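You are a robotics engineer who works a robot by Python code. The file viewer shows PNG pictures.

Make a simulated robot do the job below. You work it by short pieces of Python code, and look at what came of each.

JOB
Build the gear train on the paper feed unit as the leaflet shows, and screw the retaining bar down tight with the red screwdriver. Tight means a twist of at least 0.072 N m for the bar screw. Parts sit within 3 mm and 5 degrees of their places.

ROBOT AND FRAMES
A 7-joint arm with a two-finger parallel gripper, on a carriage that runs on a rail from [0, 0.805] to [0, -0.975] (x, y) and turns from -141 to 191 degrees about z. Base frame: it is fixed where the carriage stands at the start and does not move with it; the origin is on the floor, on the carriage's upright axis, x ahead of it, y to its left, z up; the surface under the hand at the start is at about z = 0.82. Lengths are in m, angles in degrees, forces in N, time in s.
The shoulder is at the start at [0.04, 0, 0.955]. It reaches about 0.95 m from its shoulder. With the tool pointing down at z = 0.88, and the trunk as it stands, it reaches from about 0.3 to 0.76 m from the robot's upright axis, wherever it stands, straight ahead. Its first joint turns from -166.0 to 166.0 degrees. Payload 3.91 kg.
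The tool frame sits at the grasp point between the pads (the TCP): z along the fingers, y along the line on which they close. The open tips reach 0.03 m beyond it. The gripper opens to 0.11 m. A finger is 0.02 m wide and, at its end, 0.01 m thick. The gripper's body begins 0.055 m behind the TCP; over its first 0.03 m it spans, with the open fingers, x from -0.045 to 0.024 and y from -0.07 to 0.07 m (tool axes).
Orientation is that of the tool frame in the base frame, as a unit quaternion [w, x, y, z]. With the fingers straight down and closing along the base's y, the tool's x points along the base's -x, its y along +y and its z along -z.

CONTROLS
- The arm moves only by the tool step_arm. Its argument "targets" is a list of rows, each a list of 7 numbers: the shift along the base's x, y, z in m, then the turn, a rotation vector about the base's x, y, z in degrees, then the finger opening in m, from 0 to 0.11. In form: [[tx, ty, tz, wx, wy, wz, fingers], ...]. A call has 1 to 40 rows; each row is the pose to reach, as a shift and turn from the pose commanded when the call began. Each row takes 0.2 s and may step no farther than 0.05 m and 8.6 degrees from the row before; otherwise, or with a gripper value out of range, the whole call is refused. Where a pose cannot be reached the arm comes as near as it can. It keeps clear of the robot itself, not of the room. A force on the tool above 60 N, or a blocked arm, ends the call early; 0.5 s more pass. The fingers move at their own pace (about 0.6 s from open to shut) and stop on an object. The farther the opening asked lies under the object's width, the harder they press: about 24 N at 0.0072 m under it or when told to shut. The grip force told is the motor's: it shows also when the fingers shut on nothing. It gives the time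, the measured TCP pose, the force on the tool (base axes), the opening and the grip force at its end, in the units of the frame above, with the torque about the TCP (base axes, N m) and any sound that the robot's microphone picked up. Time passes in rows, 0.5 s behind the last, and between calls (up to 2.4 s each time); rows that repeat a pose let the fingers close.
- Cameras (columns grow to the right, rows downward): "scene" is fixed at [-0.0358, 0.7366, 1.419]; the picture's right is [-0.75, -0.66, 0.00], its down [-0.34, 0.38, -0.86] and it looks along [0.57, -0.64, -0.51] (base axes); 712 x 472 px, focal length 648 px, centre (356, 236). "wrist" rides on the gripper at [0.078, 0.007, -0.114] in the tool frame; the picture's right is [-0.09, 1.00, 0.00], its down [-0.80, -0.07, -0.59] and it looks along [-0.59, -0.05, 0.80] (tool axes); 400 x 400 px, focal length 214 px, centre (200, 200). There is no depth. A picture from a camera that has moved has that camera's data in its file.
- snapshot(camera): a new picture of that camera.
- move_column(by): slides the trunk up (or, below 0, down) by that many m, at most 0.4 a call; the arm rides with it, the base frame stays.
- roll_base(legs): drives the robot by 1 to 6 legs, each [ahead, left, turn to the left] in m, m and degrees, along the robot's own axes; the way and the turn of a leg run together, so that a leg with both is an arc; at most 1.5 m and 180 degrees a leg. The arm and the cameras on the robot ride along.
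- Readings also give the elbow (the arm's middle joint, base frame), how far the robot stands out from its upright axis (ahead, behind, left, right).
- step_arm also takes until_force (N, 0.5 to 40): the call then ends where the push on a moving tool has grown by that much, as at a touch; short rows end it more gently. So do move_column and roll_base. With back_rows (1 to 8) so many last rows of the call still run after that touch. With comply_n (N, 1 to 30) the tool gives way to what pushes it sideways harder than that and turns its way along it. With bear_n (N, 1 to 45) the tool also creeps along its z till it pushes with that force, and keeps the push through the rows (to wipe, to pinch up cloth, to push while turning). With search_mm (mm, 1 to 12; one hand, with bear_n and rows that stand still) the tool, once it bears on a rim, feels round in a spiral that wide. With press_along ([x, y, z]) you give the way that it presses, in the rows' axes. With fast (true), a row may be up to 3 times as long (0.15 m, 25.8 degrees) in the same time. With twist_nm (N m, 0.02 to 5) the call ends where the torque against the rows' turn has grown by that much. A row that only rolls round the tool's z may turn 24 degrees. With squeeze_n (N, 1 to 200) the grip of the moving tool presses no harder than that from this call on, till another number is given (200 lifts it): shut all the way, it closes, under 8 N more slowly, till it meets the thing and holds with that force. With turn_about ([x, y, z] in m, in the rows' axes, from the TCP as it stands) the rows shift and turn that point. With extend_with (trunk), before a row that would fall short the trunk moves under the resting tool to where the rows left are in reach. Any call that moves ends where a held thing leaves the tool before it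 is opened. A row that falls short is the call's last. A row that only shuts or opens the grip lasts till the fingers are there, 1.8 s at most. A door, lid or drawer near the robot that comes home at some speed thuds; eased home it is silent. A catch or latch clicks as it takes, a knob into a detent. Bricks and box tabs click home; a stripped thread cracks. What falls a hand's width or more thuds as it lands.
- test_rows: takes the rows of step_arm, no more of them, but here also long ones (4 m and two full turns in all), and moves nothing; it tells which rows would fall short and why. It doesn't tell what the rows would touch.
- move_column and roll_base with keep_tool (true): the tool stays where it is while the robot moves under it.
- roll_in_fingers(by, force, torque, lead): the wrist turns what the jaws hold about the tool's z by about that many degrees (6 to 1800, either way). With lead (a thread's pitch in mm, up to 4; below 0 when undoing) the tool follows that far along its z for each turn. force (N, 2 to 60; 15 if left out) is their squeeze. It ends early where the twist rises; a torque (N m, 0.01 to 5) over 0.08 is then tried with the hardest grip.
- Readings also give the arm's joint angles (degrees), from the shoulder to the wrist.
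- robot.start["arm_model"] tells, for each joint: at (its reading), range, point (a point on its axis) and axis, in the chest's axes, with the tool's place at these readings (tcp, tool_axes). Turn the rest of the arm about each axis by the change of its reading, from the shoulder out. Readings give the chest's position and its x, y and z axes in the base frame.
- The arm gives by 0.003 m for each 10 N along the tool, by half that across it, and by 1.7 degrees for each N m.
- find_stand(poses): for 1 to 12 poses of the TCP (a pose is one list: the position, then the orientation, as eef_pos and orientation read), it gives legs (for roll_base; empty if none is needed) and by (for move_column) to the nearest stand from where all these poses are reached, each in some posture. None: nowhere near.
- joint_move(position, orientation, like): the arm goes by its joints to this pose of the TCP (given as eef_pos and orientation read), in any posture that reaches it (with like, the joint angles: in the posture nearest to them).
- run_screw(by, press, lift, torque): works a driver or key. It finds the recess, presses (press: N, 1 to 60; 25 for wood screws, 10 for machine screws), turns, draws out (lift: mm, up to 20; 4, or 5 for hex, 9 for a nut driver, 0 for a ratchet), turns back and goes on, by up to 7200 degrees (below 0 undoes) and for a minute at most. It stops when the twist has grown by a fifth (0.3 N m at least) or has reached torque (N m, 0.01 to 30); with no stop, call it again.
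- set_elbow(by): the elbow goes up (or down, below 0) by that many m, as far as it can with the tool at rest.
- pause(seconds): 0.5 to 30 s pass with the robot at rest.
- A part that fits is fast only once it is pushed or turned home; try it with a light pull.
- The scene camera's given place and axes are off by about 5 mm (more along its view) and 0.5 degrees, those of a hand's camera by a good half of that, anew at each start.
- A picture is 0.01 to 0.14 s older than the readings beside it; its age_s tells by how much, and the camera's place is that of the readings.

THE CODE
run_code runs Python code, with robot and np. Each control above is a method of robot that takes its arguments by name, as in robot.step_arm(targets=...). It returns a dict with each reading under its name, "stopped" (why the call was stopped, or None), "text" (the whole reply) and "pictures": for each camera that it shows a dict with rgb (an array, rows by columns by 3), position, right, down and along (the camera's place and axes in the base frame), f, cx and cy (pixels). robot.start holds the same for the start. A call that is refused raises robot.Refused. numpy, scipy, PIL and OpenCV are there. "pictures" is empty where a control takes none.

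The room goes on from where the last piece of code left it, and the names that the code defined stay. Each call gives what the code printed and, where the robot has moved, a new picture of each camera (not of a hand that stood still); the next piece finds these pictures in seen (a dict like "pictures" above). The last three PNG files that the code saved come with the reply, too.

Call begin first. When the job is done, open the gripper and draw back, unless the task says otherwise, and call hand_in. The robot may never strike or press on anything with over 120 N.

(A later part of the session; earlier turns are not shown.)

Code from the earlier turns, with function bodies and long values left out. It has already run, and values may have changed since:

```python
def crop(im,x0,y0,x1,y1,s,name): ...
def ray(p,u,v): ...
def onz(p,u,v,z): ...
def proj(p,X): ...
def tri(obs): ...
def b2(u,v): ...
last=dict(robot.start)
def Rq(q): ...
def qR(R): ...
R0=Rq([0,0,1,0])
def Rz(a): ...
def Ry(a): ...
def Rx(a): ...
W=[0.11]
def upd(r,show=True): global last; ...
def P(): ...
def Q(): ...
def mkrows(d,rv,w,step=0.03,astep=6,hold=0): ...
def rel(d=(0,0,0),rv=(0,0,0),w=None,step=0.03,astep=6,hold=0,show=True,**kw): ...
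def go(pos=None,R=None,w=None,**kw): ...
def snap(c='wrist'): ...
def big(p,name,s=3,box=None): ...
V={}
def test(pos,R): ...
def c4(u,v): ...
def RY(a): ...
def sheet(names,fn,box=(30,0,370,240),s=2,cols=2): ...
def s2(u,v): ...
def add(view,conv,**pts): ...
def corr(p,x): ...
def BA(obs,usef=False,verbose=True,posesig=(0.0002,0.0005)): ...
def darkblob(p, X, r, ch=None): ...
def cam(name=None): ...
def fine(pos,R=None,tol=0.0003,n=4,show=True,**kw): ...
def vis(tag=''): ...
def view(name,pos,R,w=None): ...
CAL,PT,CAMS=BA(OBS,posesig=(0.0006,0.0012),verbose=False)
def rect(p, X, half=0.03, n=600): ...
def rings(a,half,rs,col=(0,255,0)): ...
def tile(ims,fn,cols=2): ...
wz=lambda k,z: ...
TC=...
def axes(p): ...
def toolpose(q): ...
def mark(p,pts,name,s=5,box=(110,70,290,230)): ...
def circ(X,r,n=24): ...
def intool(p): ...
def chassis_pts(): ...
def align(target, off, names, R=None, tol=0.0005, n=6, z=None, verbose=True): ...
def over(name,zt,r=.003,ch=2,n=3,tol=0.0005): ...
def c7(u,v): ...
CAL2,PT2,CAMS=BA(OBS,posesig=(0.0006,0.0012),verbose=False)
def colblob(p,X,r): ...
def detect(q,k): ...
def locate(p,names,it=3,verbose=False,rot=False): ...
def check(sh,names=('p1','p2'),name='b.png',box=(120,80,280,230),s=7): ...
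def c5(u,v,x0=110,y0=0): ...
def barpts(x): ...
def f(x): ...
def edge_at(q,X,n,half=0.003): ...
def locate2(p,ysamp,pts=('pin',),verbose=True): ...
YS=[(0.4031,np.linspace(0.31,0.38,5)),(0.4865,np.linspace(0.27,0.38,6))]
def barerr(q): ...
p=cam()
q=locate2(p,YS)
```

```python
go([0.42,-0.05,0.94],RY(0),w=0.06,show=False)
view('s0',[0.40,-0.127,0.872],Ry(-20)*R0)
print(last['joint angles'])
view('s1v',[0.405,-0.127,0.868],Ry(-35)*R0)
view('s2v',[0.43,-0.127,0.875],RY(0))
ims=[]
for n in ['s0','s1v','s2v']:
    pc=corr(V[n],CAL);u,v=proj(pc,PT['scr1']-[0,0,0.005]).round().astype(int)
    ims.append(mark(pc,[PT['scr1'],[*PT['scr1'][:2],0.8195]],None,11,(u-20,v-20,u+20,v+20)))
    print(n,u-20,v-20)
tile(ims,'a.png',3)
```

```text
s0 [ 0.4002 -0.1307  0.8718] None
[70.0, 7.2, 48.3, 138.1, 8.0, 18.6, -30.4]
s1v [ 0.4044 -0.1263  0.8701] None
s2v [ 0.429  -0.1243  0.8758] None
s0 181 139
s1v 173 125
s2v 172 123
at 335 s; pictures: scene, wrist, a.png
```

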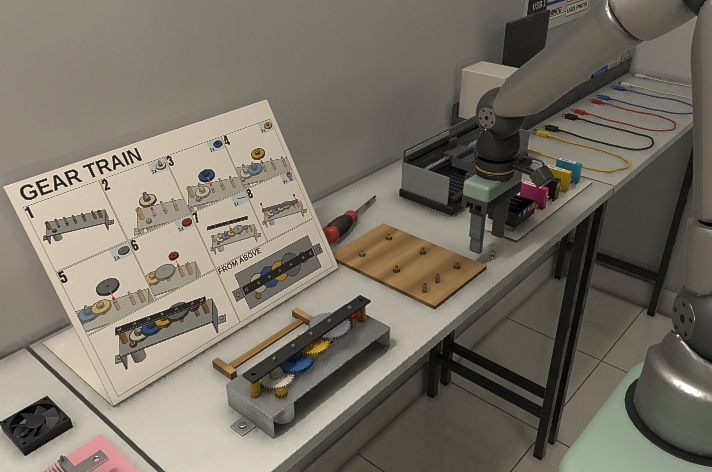

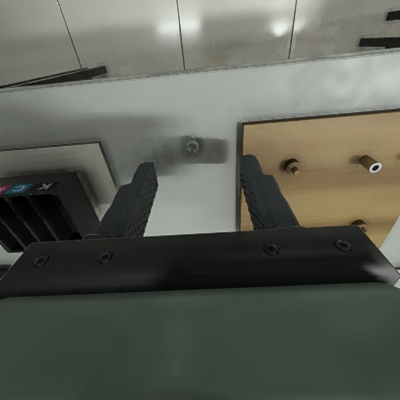

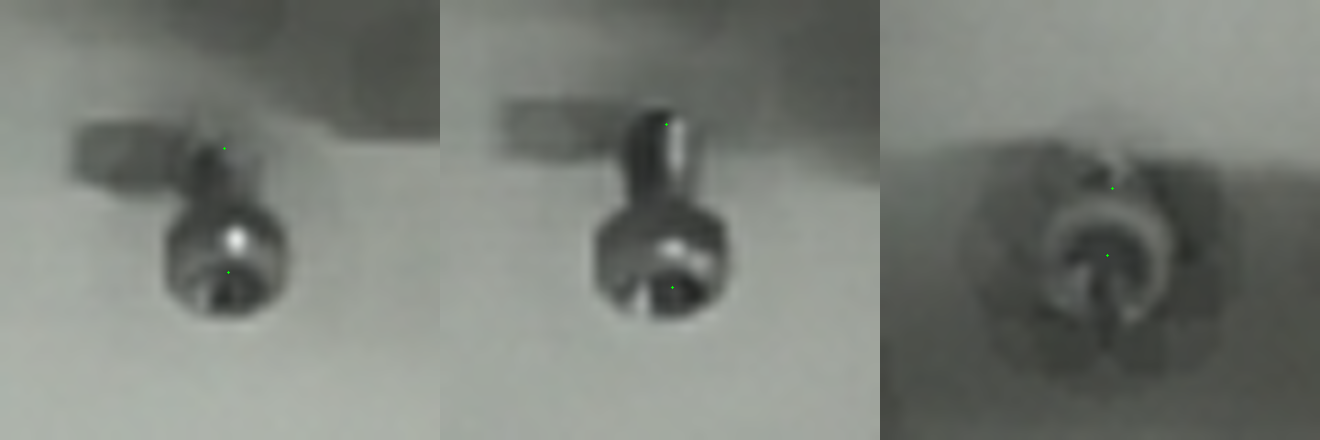

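```python
def c11(x0,y0): return lambda u,v:(x0+(u+.5)/11-.5,y0+(v+.5)/11-.5)
obs=[(corr(V['s0'],CAL),*c11(181,139)(227,258)),(corr(V['s1v'],CAL),*c11(173,125)(222,262)),(corr(V['s2v'],CAL),*c11(172,123)(228,262)),(CAMS['w4'],140+483.5/8-.5,90+730.5/8-.5),(CAMS['d'],*c4(219,150))]
Xs,r=tri(obs);print(Xs,r)
print([onz(p,u,v,0.8308) for p,u,v in obs])
S1=np.mean([onz(p,u,v,0.8308) for p,u,v in obs],0)
go([S1[0],S1[1],0.872],RY(0),w=0.022,show=False)
go([S1[0],S1[1]-0.0005,0.865],RY(0),step=0.004)
def screwview(fn='a.png',X=None):
    p=cam();t,R=toolpose(p);print('t',t,P())
    q=intool(p)
    pts=[]
    if X is not None: pts=circ([0,0.0006,X],.004,16)
    mark(q,pts,fn,14,(165,135,230,200));return p,t,R
def c14(u,v): return (165+(u+.5)/14-.5,135+(v+.5)/14-.5)
p,t,R=screwview(X=P()[2]-0.8308)
```

```text
[ 0.4158 -0.1267  0.83  ] [array([-0.1491, -0.0916]), array([0.5769, 0.3038]), array([-0.2365, -1.161 ]), array([-0.3663,  0.6115]), array([0.3378, 0.4099])]
[array([ 0.415 , -0.1266,  0.8308]), array([ 0.4141, -0.127 ,  0.8308]), array([ 0.4164, -0.1266,  0.8308]), array([ 0.4147, -0.1263,  0.8308]), array([ 0.4155, -0.1265,  0.8308])]
t 336.3 pos [0.4158, -0.1299, 0.8644] rot [ 0.   0.1 -0.5] F [0.9, 0.4, 0.7] T [0.01, -0.03, 0.02] w 0.0227 g 0.1 stop None
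    ["joints allow a turn about the tool's z of: [190.0, -210.0]"]
t [ 0.4142 -0.1278  0.8641] [ 0.4158 -0.1299  0.8644]
at 336 s; pictures: scene, wrist, a.png
```

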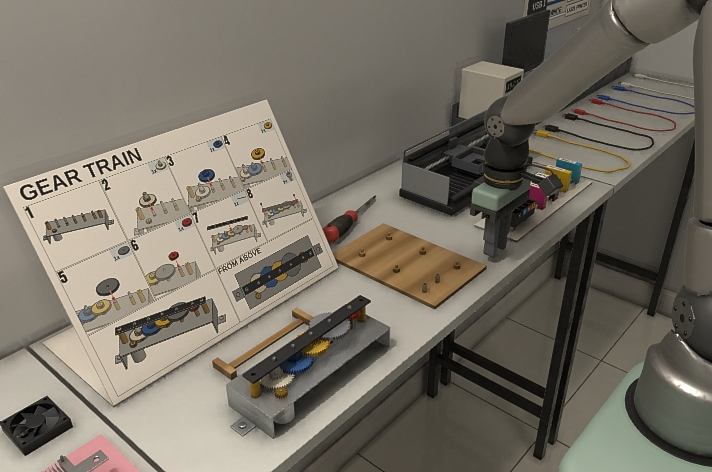

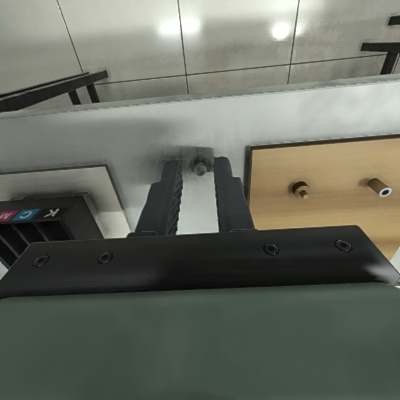

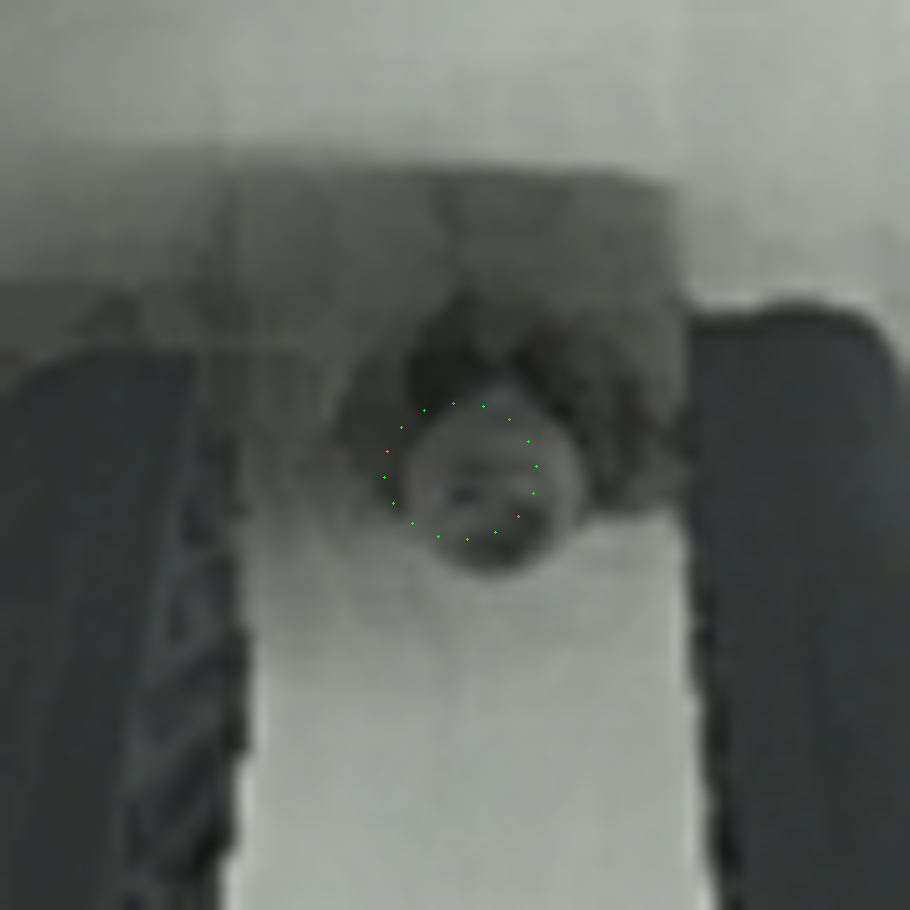

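```python
rel([0.001,0.0017,-0.0062],step=0.002)
p,t,R=screwview(X=0.0272)
print(darkblob(p,PT['sl1'],.002,2)[1]-PT['sl1'])
```

```text
t 337.6 pos [0.4171, -0.1259, 0.8578] rot [ 0.   0.1 -0.5] F [-0.2, -0.2, -0.5] T [-0.03, 0.0, 0.0] w 0.0227 g 0.1 stop None
    ["joints allow a turn about the tool's z of: [250.0, -210.0]"]
t [ 0.4174 -0.1273  0.8585] [ 0.4171 -0.1259  0.8578]
[0.0017 0.0005 0.    ]
at 338 s; pictures: scene, wrist, a.png
```

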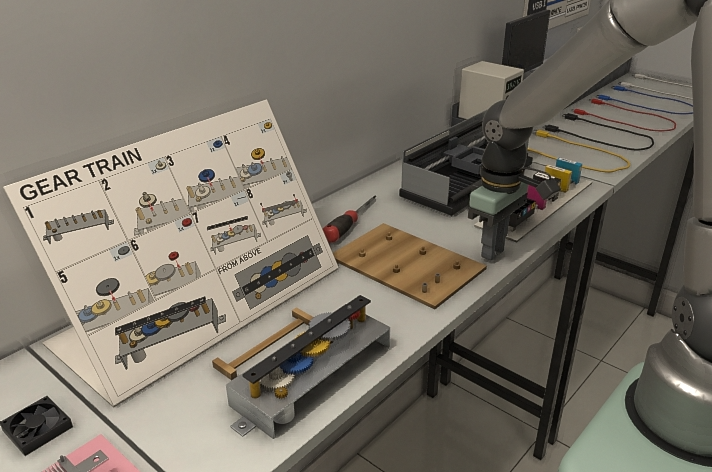

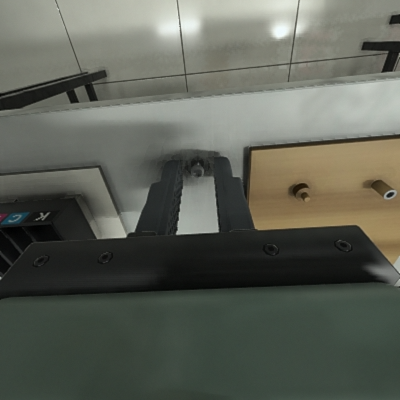

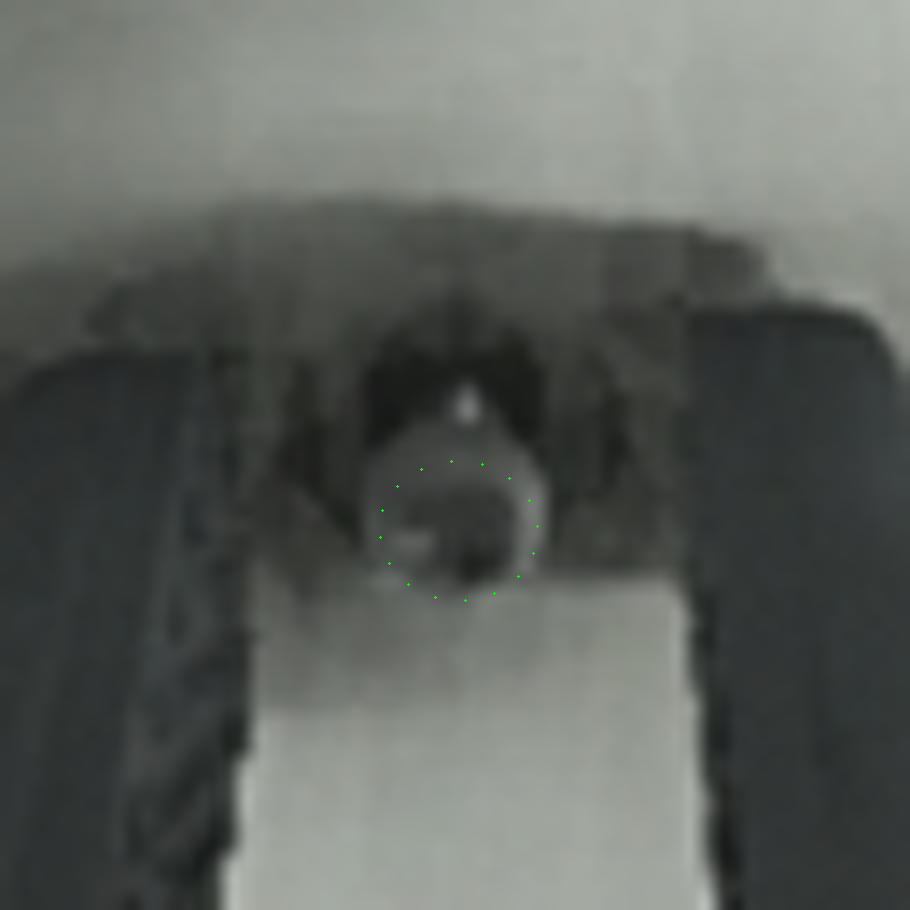

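```python
rel([-0.0009,0,0],w=0.016)
p,t,R=screwview(X=0.0275)
print(darkblob(p,PT['sl1'],.002,2)[1]-PT['sl1'])
```

```text
t 338.1 pos [0.4171, -0.1284, 0.8577] rot [ 0.   0.1 -0.5] F [0.0, -0.4, -0.3] T [0.01, -0.01, 0.0] w 0.0158 g 0.0 stop None
    ["joints allow a turn about the tool's z of: [250.0, -210.0]"]
t [ 0.4169 -0.1273  0.8565] [ 0.4171 -0.1284  0.8577]
[ 0.     -0.0014  0.    ]
at 338 s; pictures: scene, wrist, a.png
```

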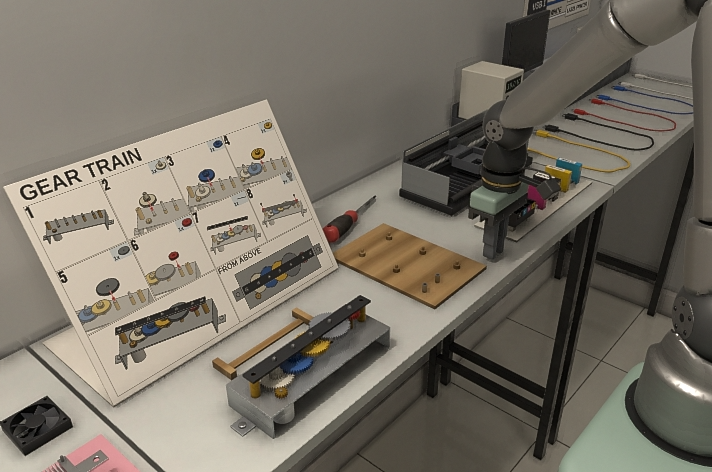

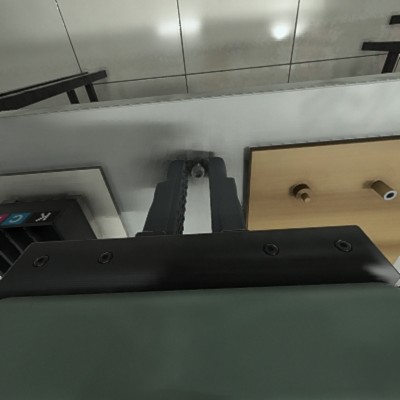

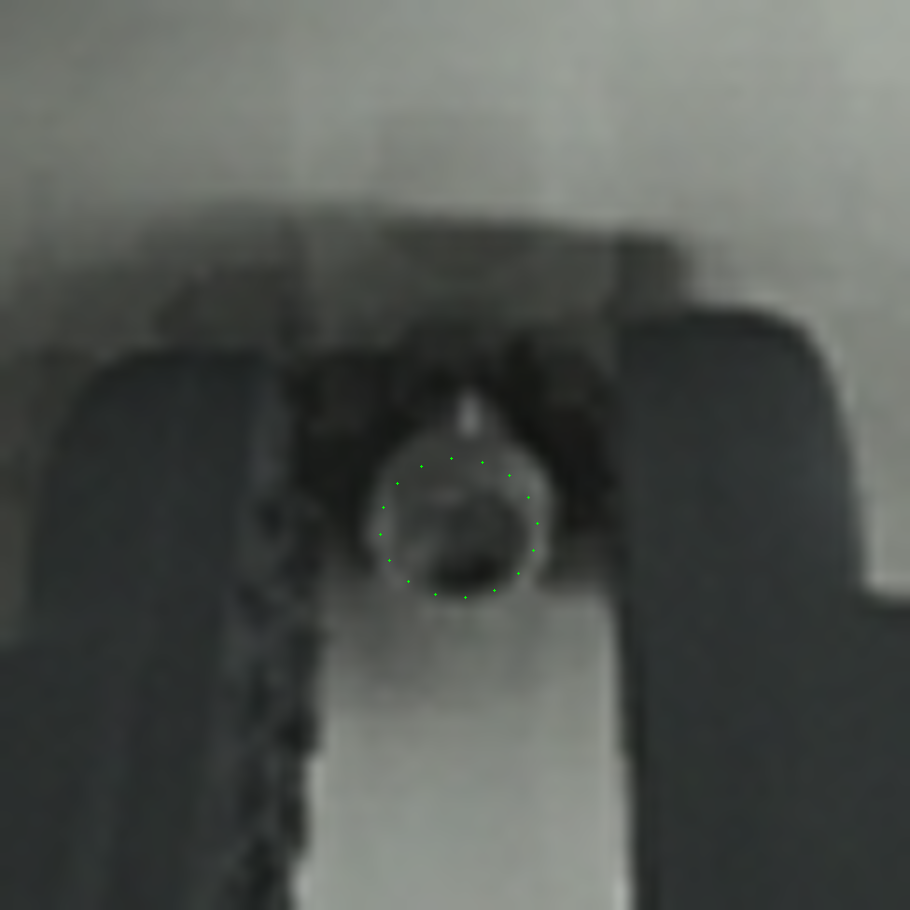

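```python
rel(w=0.012,hold=1,show=False)
rel(w=0.0,hold=2)
rel([0,0,0.02],step=0.005)
rel([0,0,0.05])
p,t,R=screwview(X=0.0275)
big(snap('scene'),'b.png',12,(460,160,540,240))
```

```text
t 339.7 pos [0.4171, -0.1284, 0.8577] rot [ 0.   0.1 -0.5] F [-0.3, -0.4, 0.3] T [0.0, 0.02, 0.02] w 0.0078 g 23.9 stop None
    ['mean force: [0.41, 0.07, -0.19]', "joints allow a turn about the tool's z of: [250.0, -210.0]"]
t 340.8 pos [0.4169, -0.1263, 0.8777] rot [ 0.   0.  -0.5] F [0.1, 0.3, 0.1] T [0.01, 0.01, 0.04] w 0.0078 g 24.1 stop None
    ["joints allow a turn about the tool's z of: [190.0, -210.0]"]
t 341.7 pos [0.4159, -0.1268, 0.9274] rot [ 0.   0.1 -0.5] F [-0.1, 0.0, 0.0] T [0.02, 0.0, 0.0] w 0.0078 g 23.8 stop None
    ["joints allow a turn about the tool's z of: [190.0, -220.0]"]
t [ 0.4158 -0.1253  0.9289] [ 0.4159 -0.1268  0.9274]
at 342 s; pictures: scene, wrist, a.png, b.png
```

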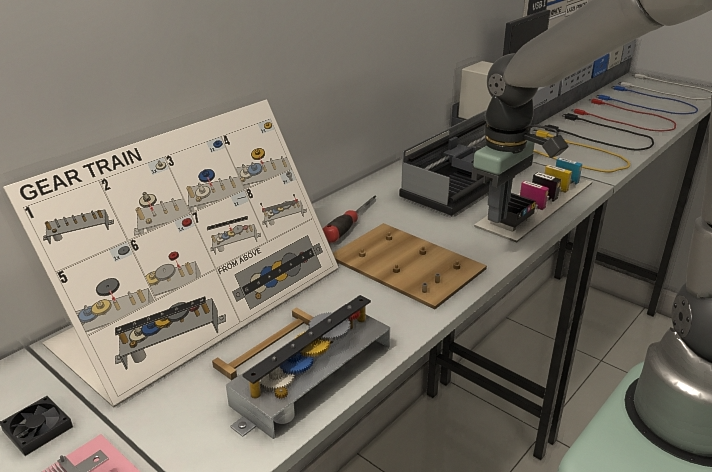

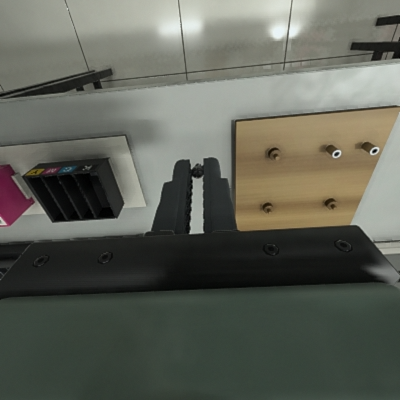

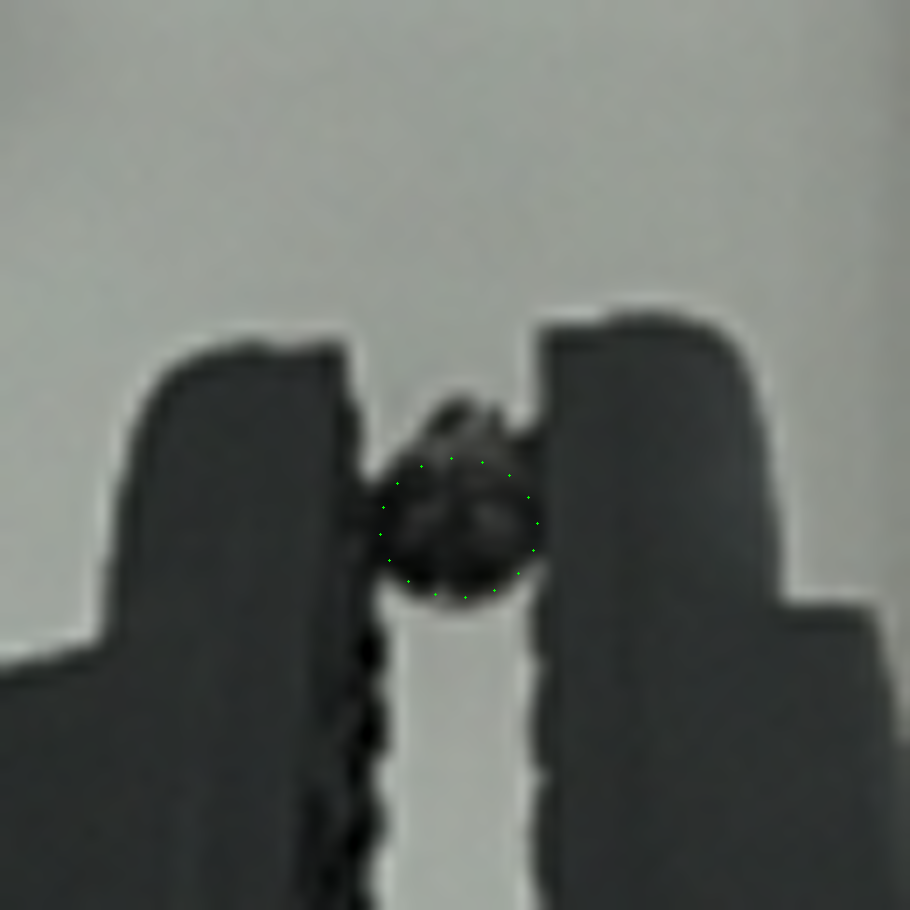

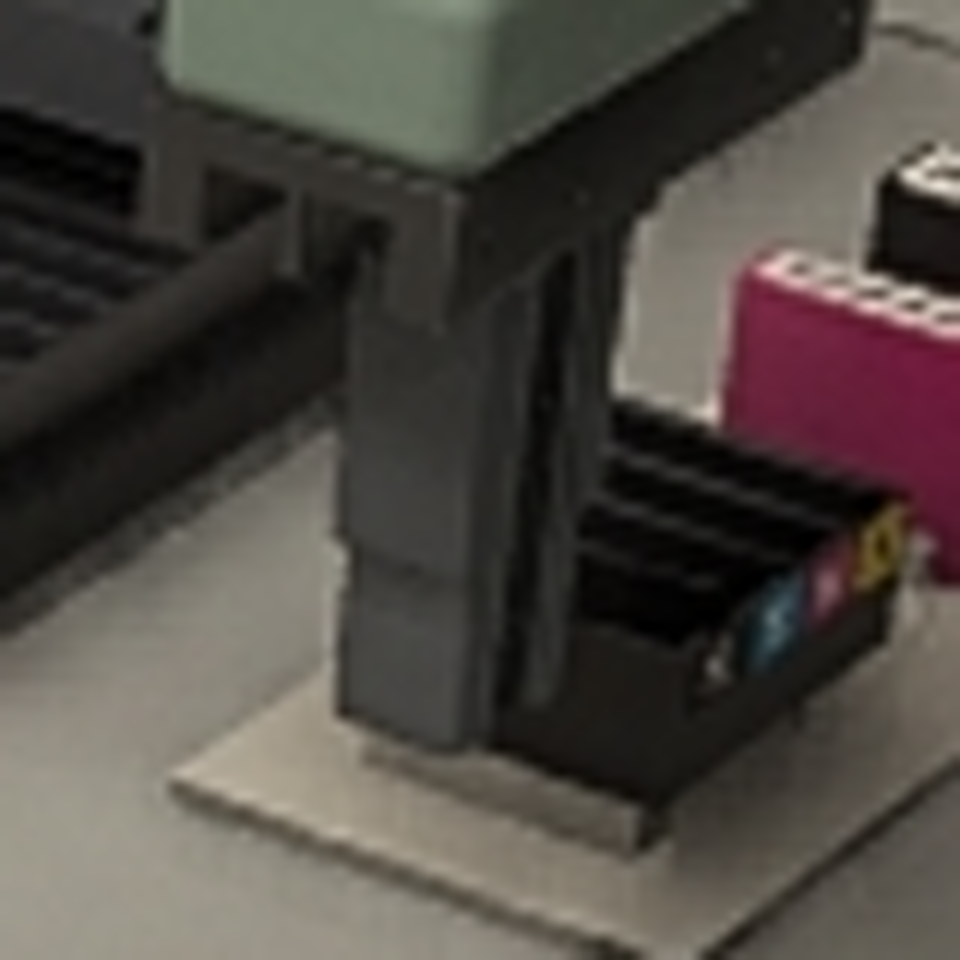

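```python
print(proj(TC,[0,0.0006,0.0382]), c14(465,425), onz(TC,*c14(465,425),0.0382), onz(TC,*c14(458,527),0.0272))
go([0.44,0.05,0.95],RY(0),show=False)
go([0.445,0.188,0.95],RY(0),show=False)
go([0.445,0.188,0.934],RY(0),step=0.005)
p=cam('is1')
def edgepts():
    L=[]
    for y in np.linspace(0.1748,0.3985,24): L+=[[0.4031,y,0.8545],[0.4865,y,0.8545]]
    for x in np.linspace(0.4031,0.4865,10): L+=[[x,0.1748,0.8545],[x,0.3985,0.8545]]
    return L
mark(p,edgepts()+chassis_pts(),'a.png',5,(100,60,360,230))
```

```text
[197.4838 165.3414] (197.75, 164.89285714285714) [0.0004 0.0008 0.0382] [0.0003 0.0006 0.0272]
t 345.9 pos [0.4484, 0.1891, 0.9332] rot [-0.1  0.2 -0.3] F [-0.2, 0.1, 1.2] T [-0.01, 0.01, -0.01] w 0.0078 g 23.8 stop None
    ["joints allow a turn about the tool's z of: [140.0, -250.0]"]
at 346 s; pictures: scene, wrist, a.png
```

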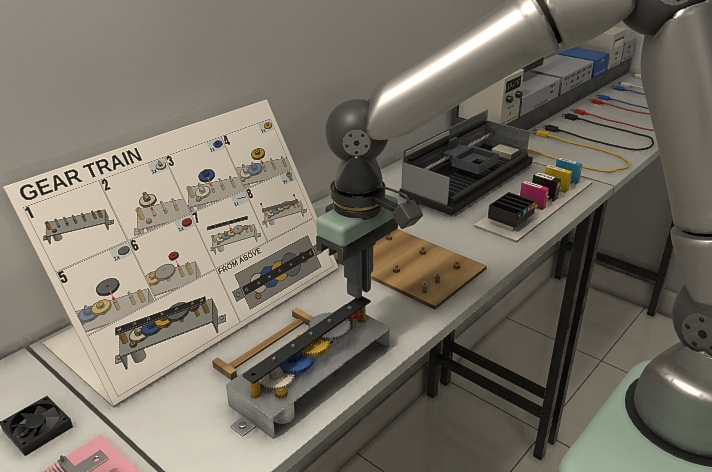

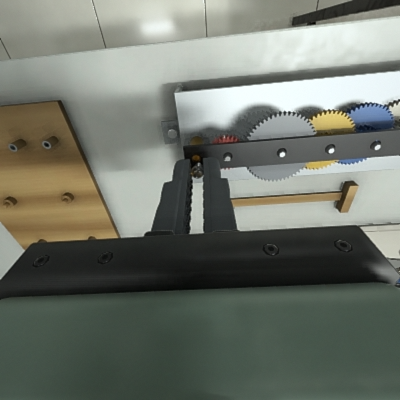

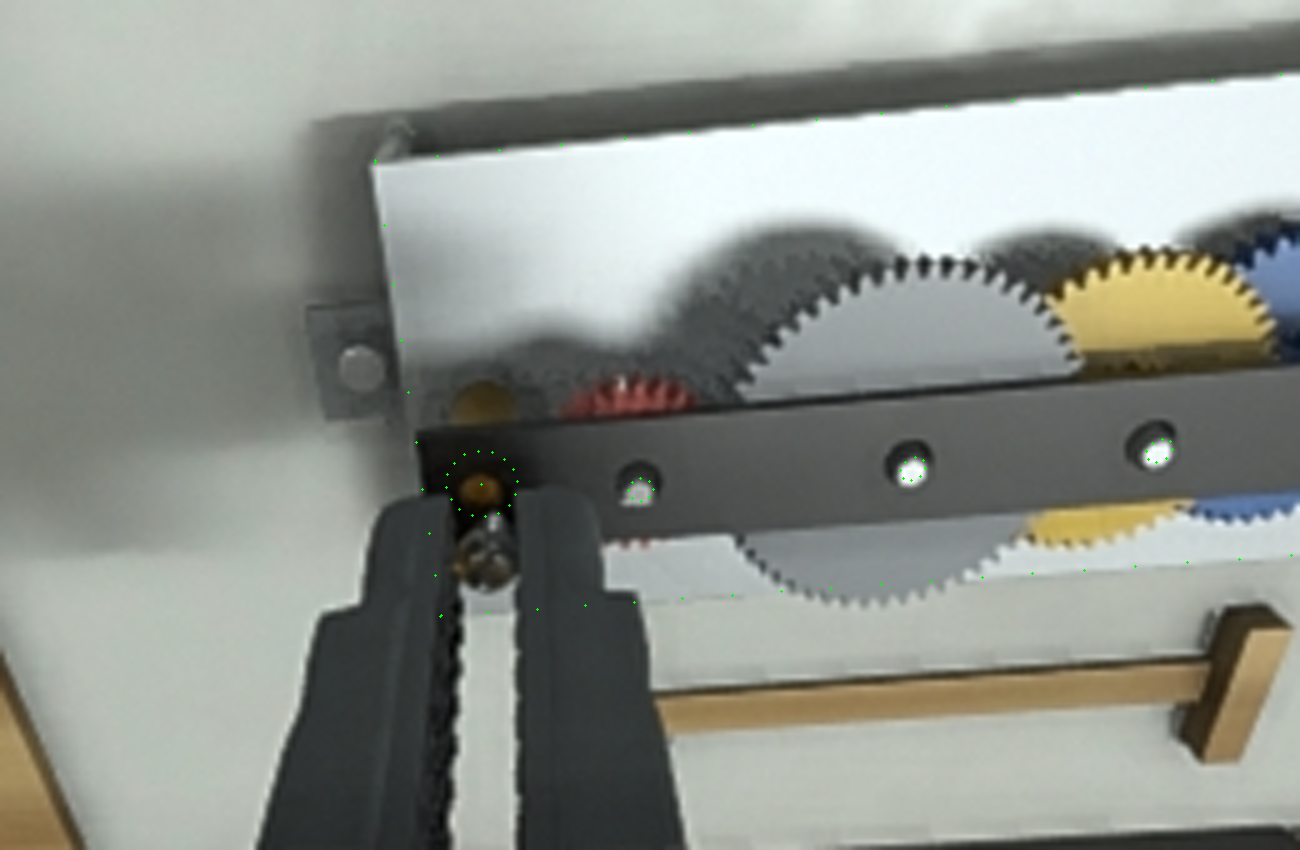

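```python
held=np.array([0.0004,0.0007,0.0382])
N=['s2','s3','s4','sl1','sl2']
q,dx=locate(p,N,verbose=True)
q,t,Rt=align(PT['p2'],held,N,R=RY(0),z=0.9275,tol=0.0003,n=8)
mark(q,chassis_pts(),'a.png',10,(155,125,245,205))
```

```text
res {'s2': [-0.06, -0.01], 's3': [0.01, -0.02], 's4': [0.07, -0.11], 'sl1': [-0.09, 0.11], 'sl2': [0.05, 0.06]}
0 err mm [-1.97 -1.26 -5.35] tcp [0.4472 0.1889 0.9328] rot [ 0.3  -0.17  0.31] dx [-0.6  0.   0.1]
1 err mm [-0.38  0.36  1.03] tcp [0.4454 0.187  0.9265] rot [-0.08  0.17 -0.15] dx [-0.5 -1.1 -0.8]
2 err mm [-0.5   0.28  0.81] tcp [0.4455 0.1871 0.9267] rot [-0.07  0.17 -0.15] dx [-0.3 -1.1 -0.9]
3 err mm [ 1.05  0.21 -1.09] tcp [0.4439 0.1872 0.9286] rot [-0.1   0.24 -0.12] dx [-0.4  0.1 -0.9]
4 err mm [0.27 0.31 0.34] tcp [0.4447 0.1871 0.9272] rot [-0.04  0.27 -0.2 ] dx [-1.1  0.5 -1.9]
5 err mm [-0.43 -0.39  0.55] tcp [0.4454 0.1878 0.927 ] rot [-0.03  0.19 -0.17] dx [-0.3  0.3 -0.1]
6 err mm [-0.24 -0.2  -0.55] tcp [0.4452 0.1876 0.928 ] rot [-0.08  0.25 -0.17] dx [ 0.3 -0.9 -0.3]
at 349 s; pictures: scene, wrist, a.png
```

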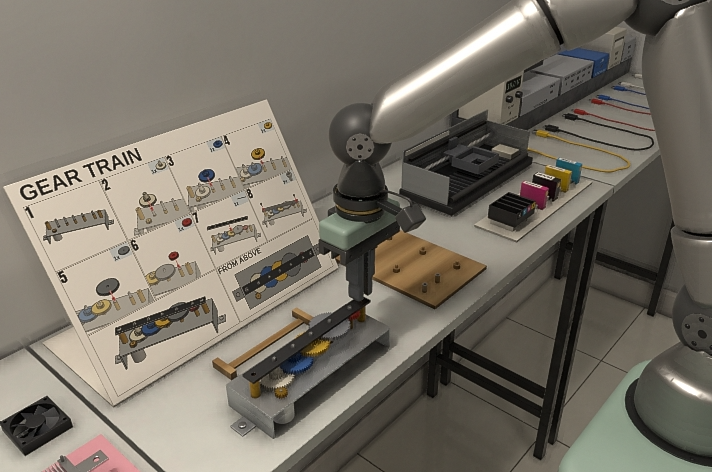

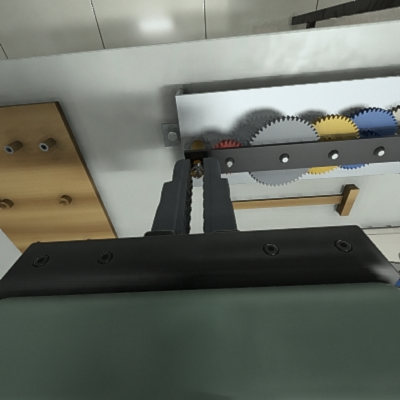

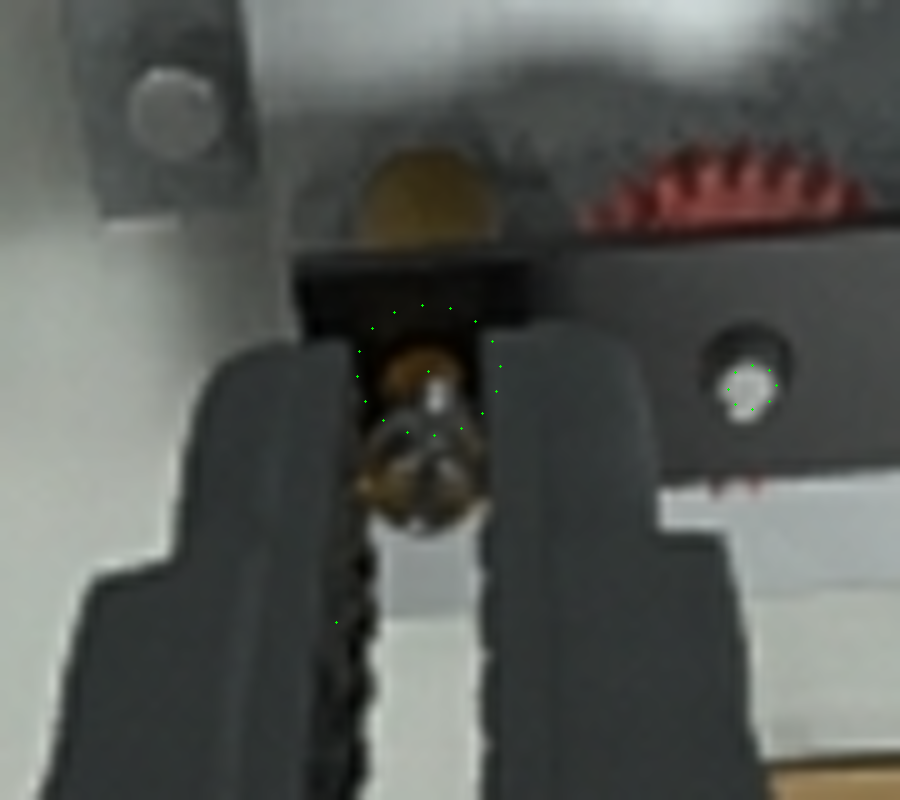

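```python
def tipcheck(target,names,fn='a.png'):
    p=cam();q,dx=locate(p,names);t,Rt=toolpose(q);print('tcp',t,'tip-hole',((t+Rt.apply(held)-target)*1000).round(2))
    mark(q,[target],fn,10,(155,125,245,205));return q,t,Rt
rel([0,0,-0.011],step=0.0007,until_force=3,hold=1)
q,t,Rt=tipcheck(PT['p2'],N)
rel(hold=4,bear_n=3)
q,t,Rt=tipcheck(PT['p2'],N)
```

```text
t 351.2 pos [0.4459, 0.1868, 0.9224] rot [ 0.1 -0.2  0.2] F [0.8, 1.6, -1.6] T [0.0, -0.05, 0.02] w 0.0078 g 24.1 stop stopped in row 10: the force on the tool changed by as much as was asked; the commanded pose now lies on the row's line, as far along as the tool got
    ["joints allow a turn about the tool's z of: [140.0, -250.0]", "stopped in row 10: the force on the tool changed by as much as was asked; the commanded pose now lies on the row's line, as far along as the tool got"]
tcp [0.4444 0.1873 0.9213] tip-hole [-0.5  -0.14 -1.89]
t 352.3 pos [0.4459, 0.1868, 0.9224] rot [ 0.1 -0.2  0.2] F [-0.2, 0.1, 3.0] T [-0.02, 0.01, -0.01] w 0.0078 g 23.8 stop None
    ['mean force: [-0.13, -0.15, 3.4]', "joints allow a turn about the tool's z of: [140.0, -250.0]"]
tcp [0.4444 0.1873 0.9214] tip-hole [-0.49 -0.13 -1.89]
at 352 s; pictures: scene, wrist, a.png
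```

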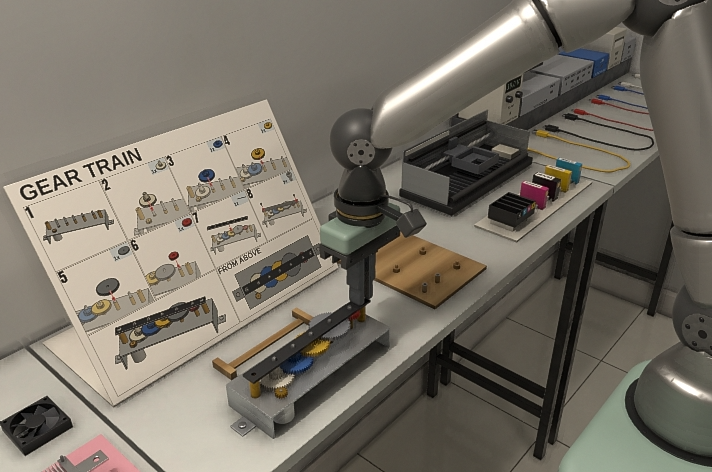

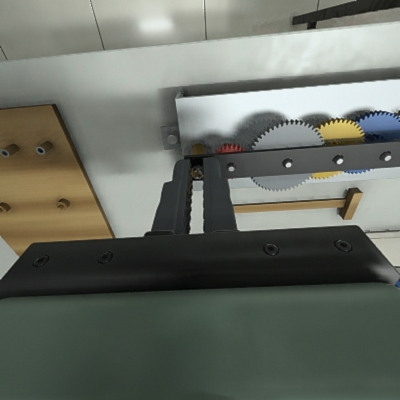

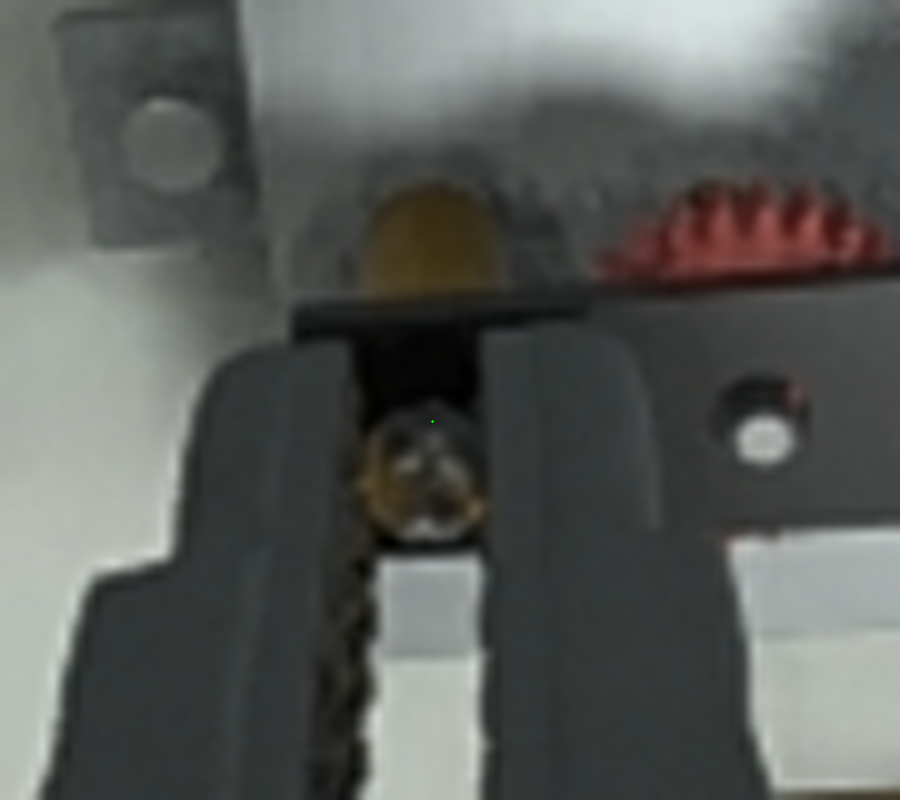

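```python
rel(rv=(0,0,-130),astep=6,bear_n=3,hold=1)
print(last['joint angles'])
rel([0,0,0.002],step=0.0005,until_force=2.5)
upd(robot.pause(seconds=0.8))
big(cam(),'a.png',10,(155,125,245,205))
```

```text
t 357.1 pos [0.4457, 0.1869, 0.9221] rot [  -0.3   -0.1 -129.6] F [-0.5, -0.4, 3.2] T [-0.03, 0.01, 0.04] w 0.0078 g 24.1 stop None
    ["joints allow a turn about the tool's z of: [10.0, -360.0]"]
[-10.1, 15.8, 17.8, 111.5, -6.2, 53.6, 160.1]
t 358.6 pos [0.4458, 0.1868, 0.9221] rot [  -0.3   -0.1 -129.4] F [-0.7, 0.1, 0.1] T [0.06, 0.01, 0.02] w 0.0078 g 24.2 stop stopped in row 4: the force on the tool changed by as much as was asked; the commanded pose now lies on the row's line, as far along as the tool got
    ["joints allow a turn about the tool's z of: [10.0, -360.0]", "stopped in row 4: the force on the tool changed by as much as was asked; the commanded pose now lies on the row's line, as far along as the tool got"]
t 359.4 pos [0.4458, 0.1868, 0.9221] rot [  -0.3   -0.1 -129.4] F [-0.6, 0.3, -1.1] T [0.04, 0.03, 0.02] w 0.0078 g 24.4 stop None
    ['mean force: [-0.18, 0.08, -0.24]']
at 359 s; pictures: scene, wrist, a.png
```

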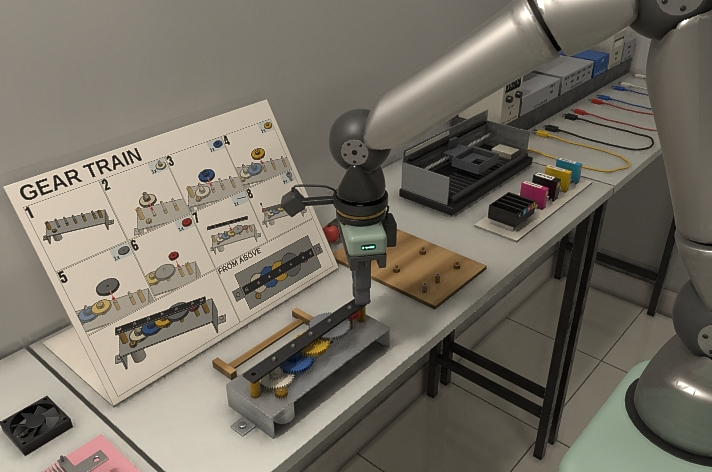

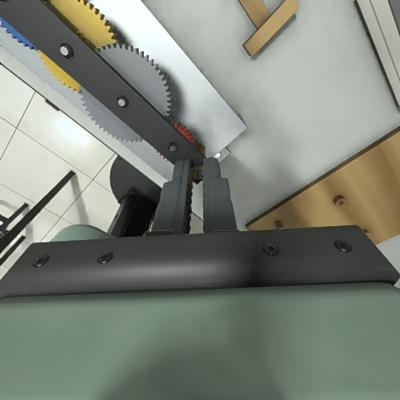

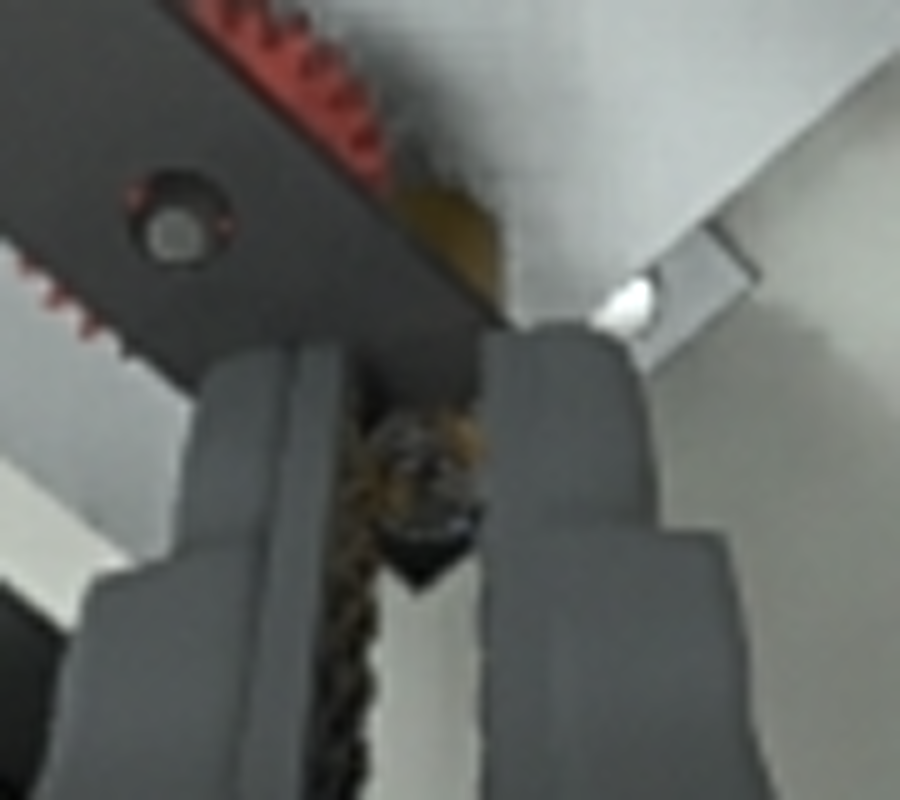

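```python
rel([0,0,0.0013],hold=3)
rel([0,0,-0.0013],hold=3)
```

```text
t 360.2 pos [0.4458, 0.1868, 0.9221] rot [  -0.3   -0.1 -129.4] F [-0.1, 0.4, -3.5] T [0.02, -0.01, 0.01] w 0.0078 g 24.0 stop None
    ['mean force: [-0.19, 0.11, -3.05]', "joints allow a turn about the tool's z of: [10.0, -360.0]"]
t 361.1 pos [0.4458, 0.1868, 0.9221] rot [  -0.3   -0.1 -129.4] F [-1.7, 1.4, -0.2] T [-0.02, 0.02, 0.01] w 0.0078 g 24.1 stop None
    ['mean force: [-2.01, 1.38, -0.74]', "joints allow a turn about the tool's z of: [10.0, -360.0]"]
at 361 s; pictures: scene, wrist
```

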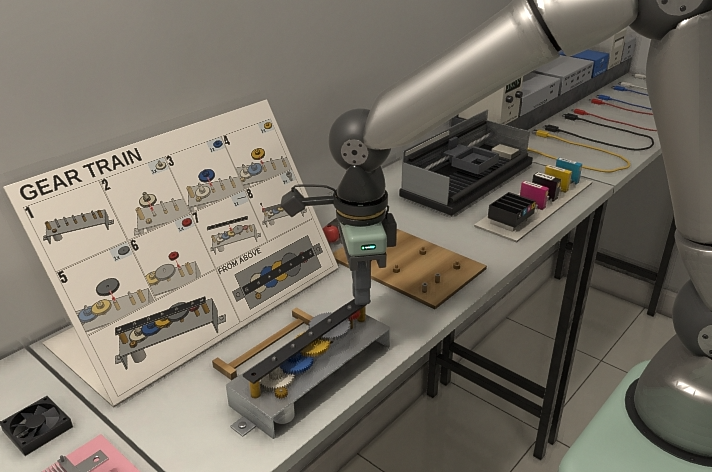

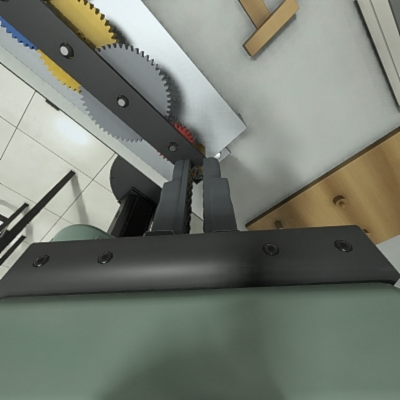

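```python
def roll(deg,step=15,**kw):
    # deg>0: counter-clockwise seen from above (about base z), about tool axis
    ax=-Q().apply([0,0,1]);n=int(np.ceil(abs(deg)/step))
    rows=[[0,0,0,*map(float,ax*deg*i/n),W[0]] for i in range(1,n+1)]
    return upd(robot.step_arm(targets=rows,**kw))
rel(w=0.014,hold=2)
rel([0,0,0.001],show=False)
roll(130);roll(110)
rel(w=0.0,hold=2,squeeze_n=15)
roll(-120,step=8,bear_n=2);roll(-120,step=8,bear_n=2)
rel(w=0.015,hold=2,squeeze_n=200)
rel([0,0,0.03],step=0.006)
go([0.445,0.188,0.94],RY(0),w=0.05,show=False)
p=cam('as1');big(p,'a.png',10,(155,115,245,195))
big(snap('scene'),'b.png',12,(320,275,400,345))
```

```text
t 362.1 pos [0.4464, 0.1863, 0.9223] rot [  -0.1    0.  -129.9] F [-0.5, 0.8, -0.1] T [-0.01, 0.01, 0.0] w 0.0141 g 0.0 stop None
    ['mean force: [-0.72, 0.25, -0.29]', "joints allow a turn about the tool's z of: [10.0, -360.0]"]
t 364.9 pos [0.4459, 0.1868, 0.923] rot [ 0.  -0.1  0.3] F [0.0, 0.1, 0.7] T [0.02, -0.02, -0.02] w 0.0141 g 0.1 stop None
    ["joints allow a turn about the tool's z of: [150.0, -250.0]"]
t 367.0 pos [0.4458, 0.1877, 0.923] rot [ -0.1  -0.  110.5] F [0.5, -0.5, -0.2] T [0.0, 0.02, 0.0] w 0.0141 g 0.1 stop None
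    ["joints allow a turn about the tool's z of: [250.0, -140.0]"]
t 367.9 pos [0.4457, 0.1871, 0.9226] rot [ -0.    0.3 110.5] F [-3.0, -1.3, -0.2] T [-0.07, 0.04, -0.01] w 0.008 g 16.2 stop None
    ['mean force: [-1.92, -1.25, 0.28]', "joints allow a turn about the tool's z of: [250.0, -140.0]"]
t 371.4 pos [0.4456, 0.1874, 0.9221] rot [-0.6  0.2 -9.9] F [-1.2, 2.2, 0.1] T [0.05, 0.06, 0.02] w 0.008 g 16.2 stop None
    ["joints allow a turn about the tool's z of: [140.0, -260.0]"]
t 374.8 pos [0.4456, 0.1876, 0.9207] rot [  -0.6   -0.4 -129.7] F [-1.7, 2.2, -0.1] T [0.07, 0.06, -0.03] w 0.008 g 16.6 stop None
    ["joints allow a turn about the tool's z of: [20.0, -360.0]"]
t 375.8 pos [0.4457, 0.1863, 0.9209] rot [  -0.7   -1.  -129.7] F [0.1, 0.0, 0.9] T [0.03, 0.0, 0.01] w 0.0147 g 0.0 stop None
    ['mean force: [-0.71, 0.19, -0.01]', "joints allow a turn about the tool's z of: [20.0, -360.0]"]
t 377.1 pos [0.444, 0.1882, 0.9515] rot [  -0.6   -0.9 -129.8] F [-0.4, 0.5, 0.7] T [-0.01, -0.03, 0.03] w 0.0147 g 0.0 stop None
    ["joints allow a turn about the tool's z of: [20.0, -360.0]"]
at 382 s; pictures: scene, wrist, a.png, b.png
```

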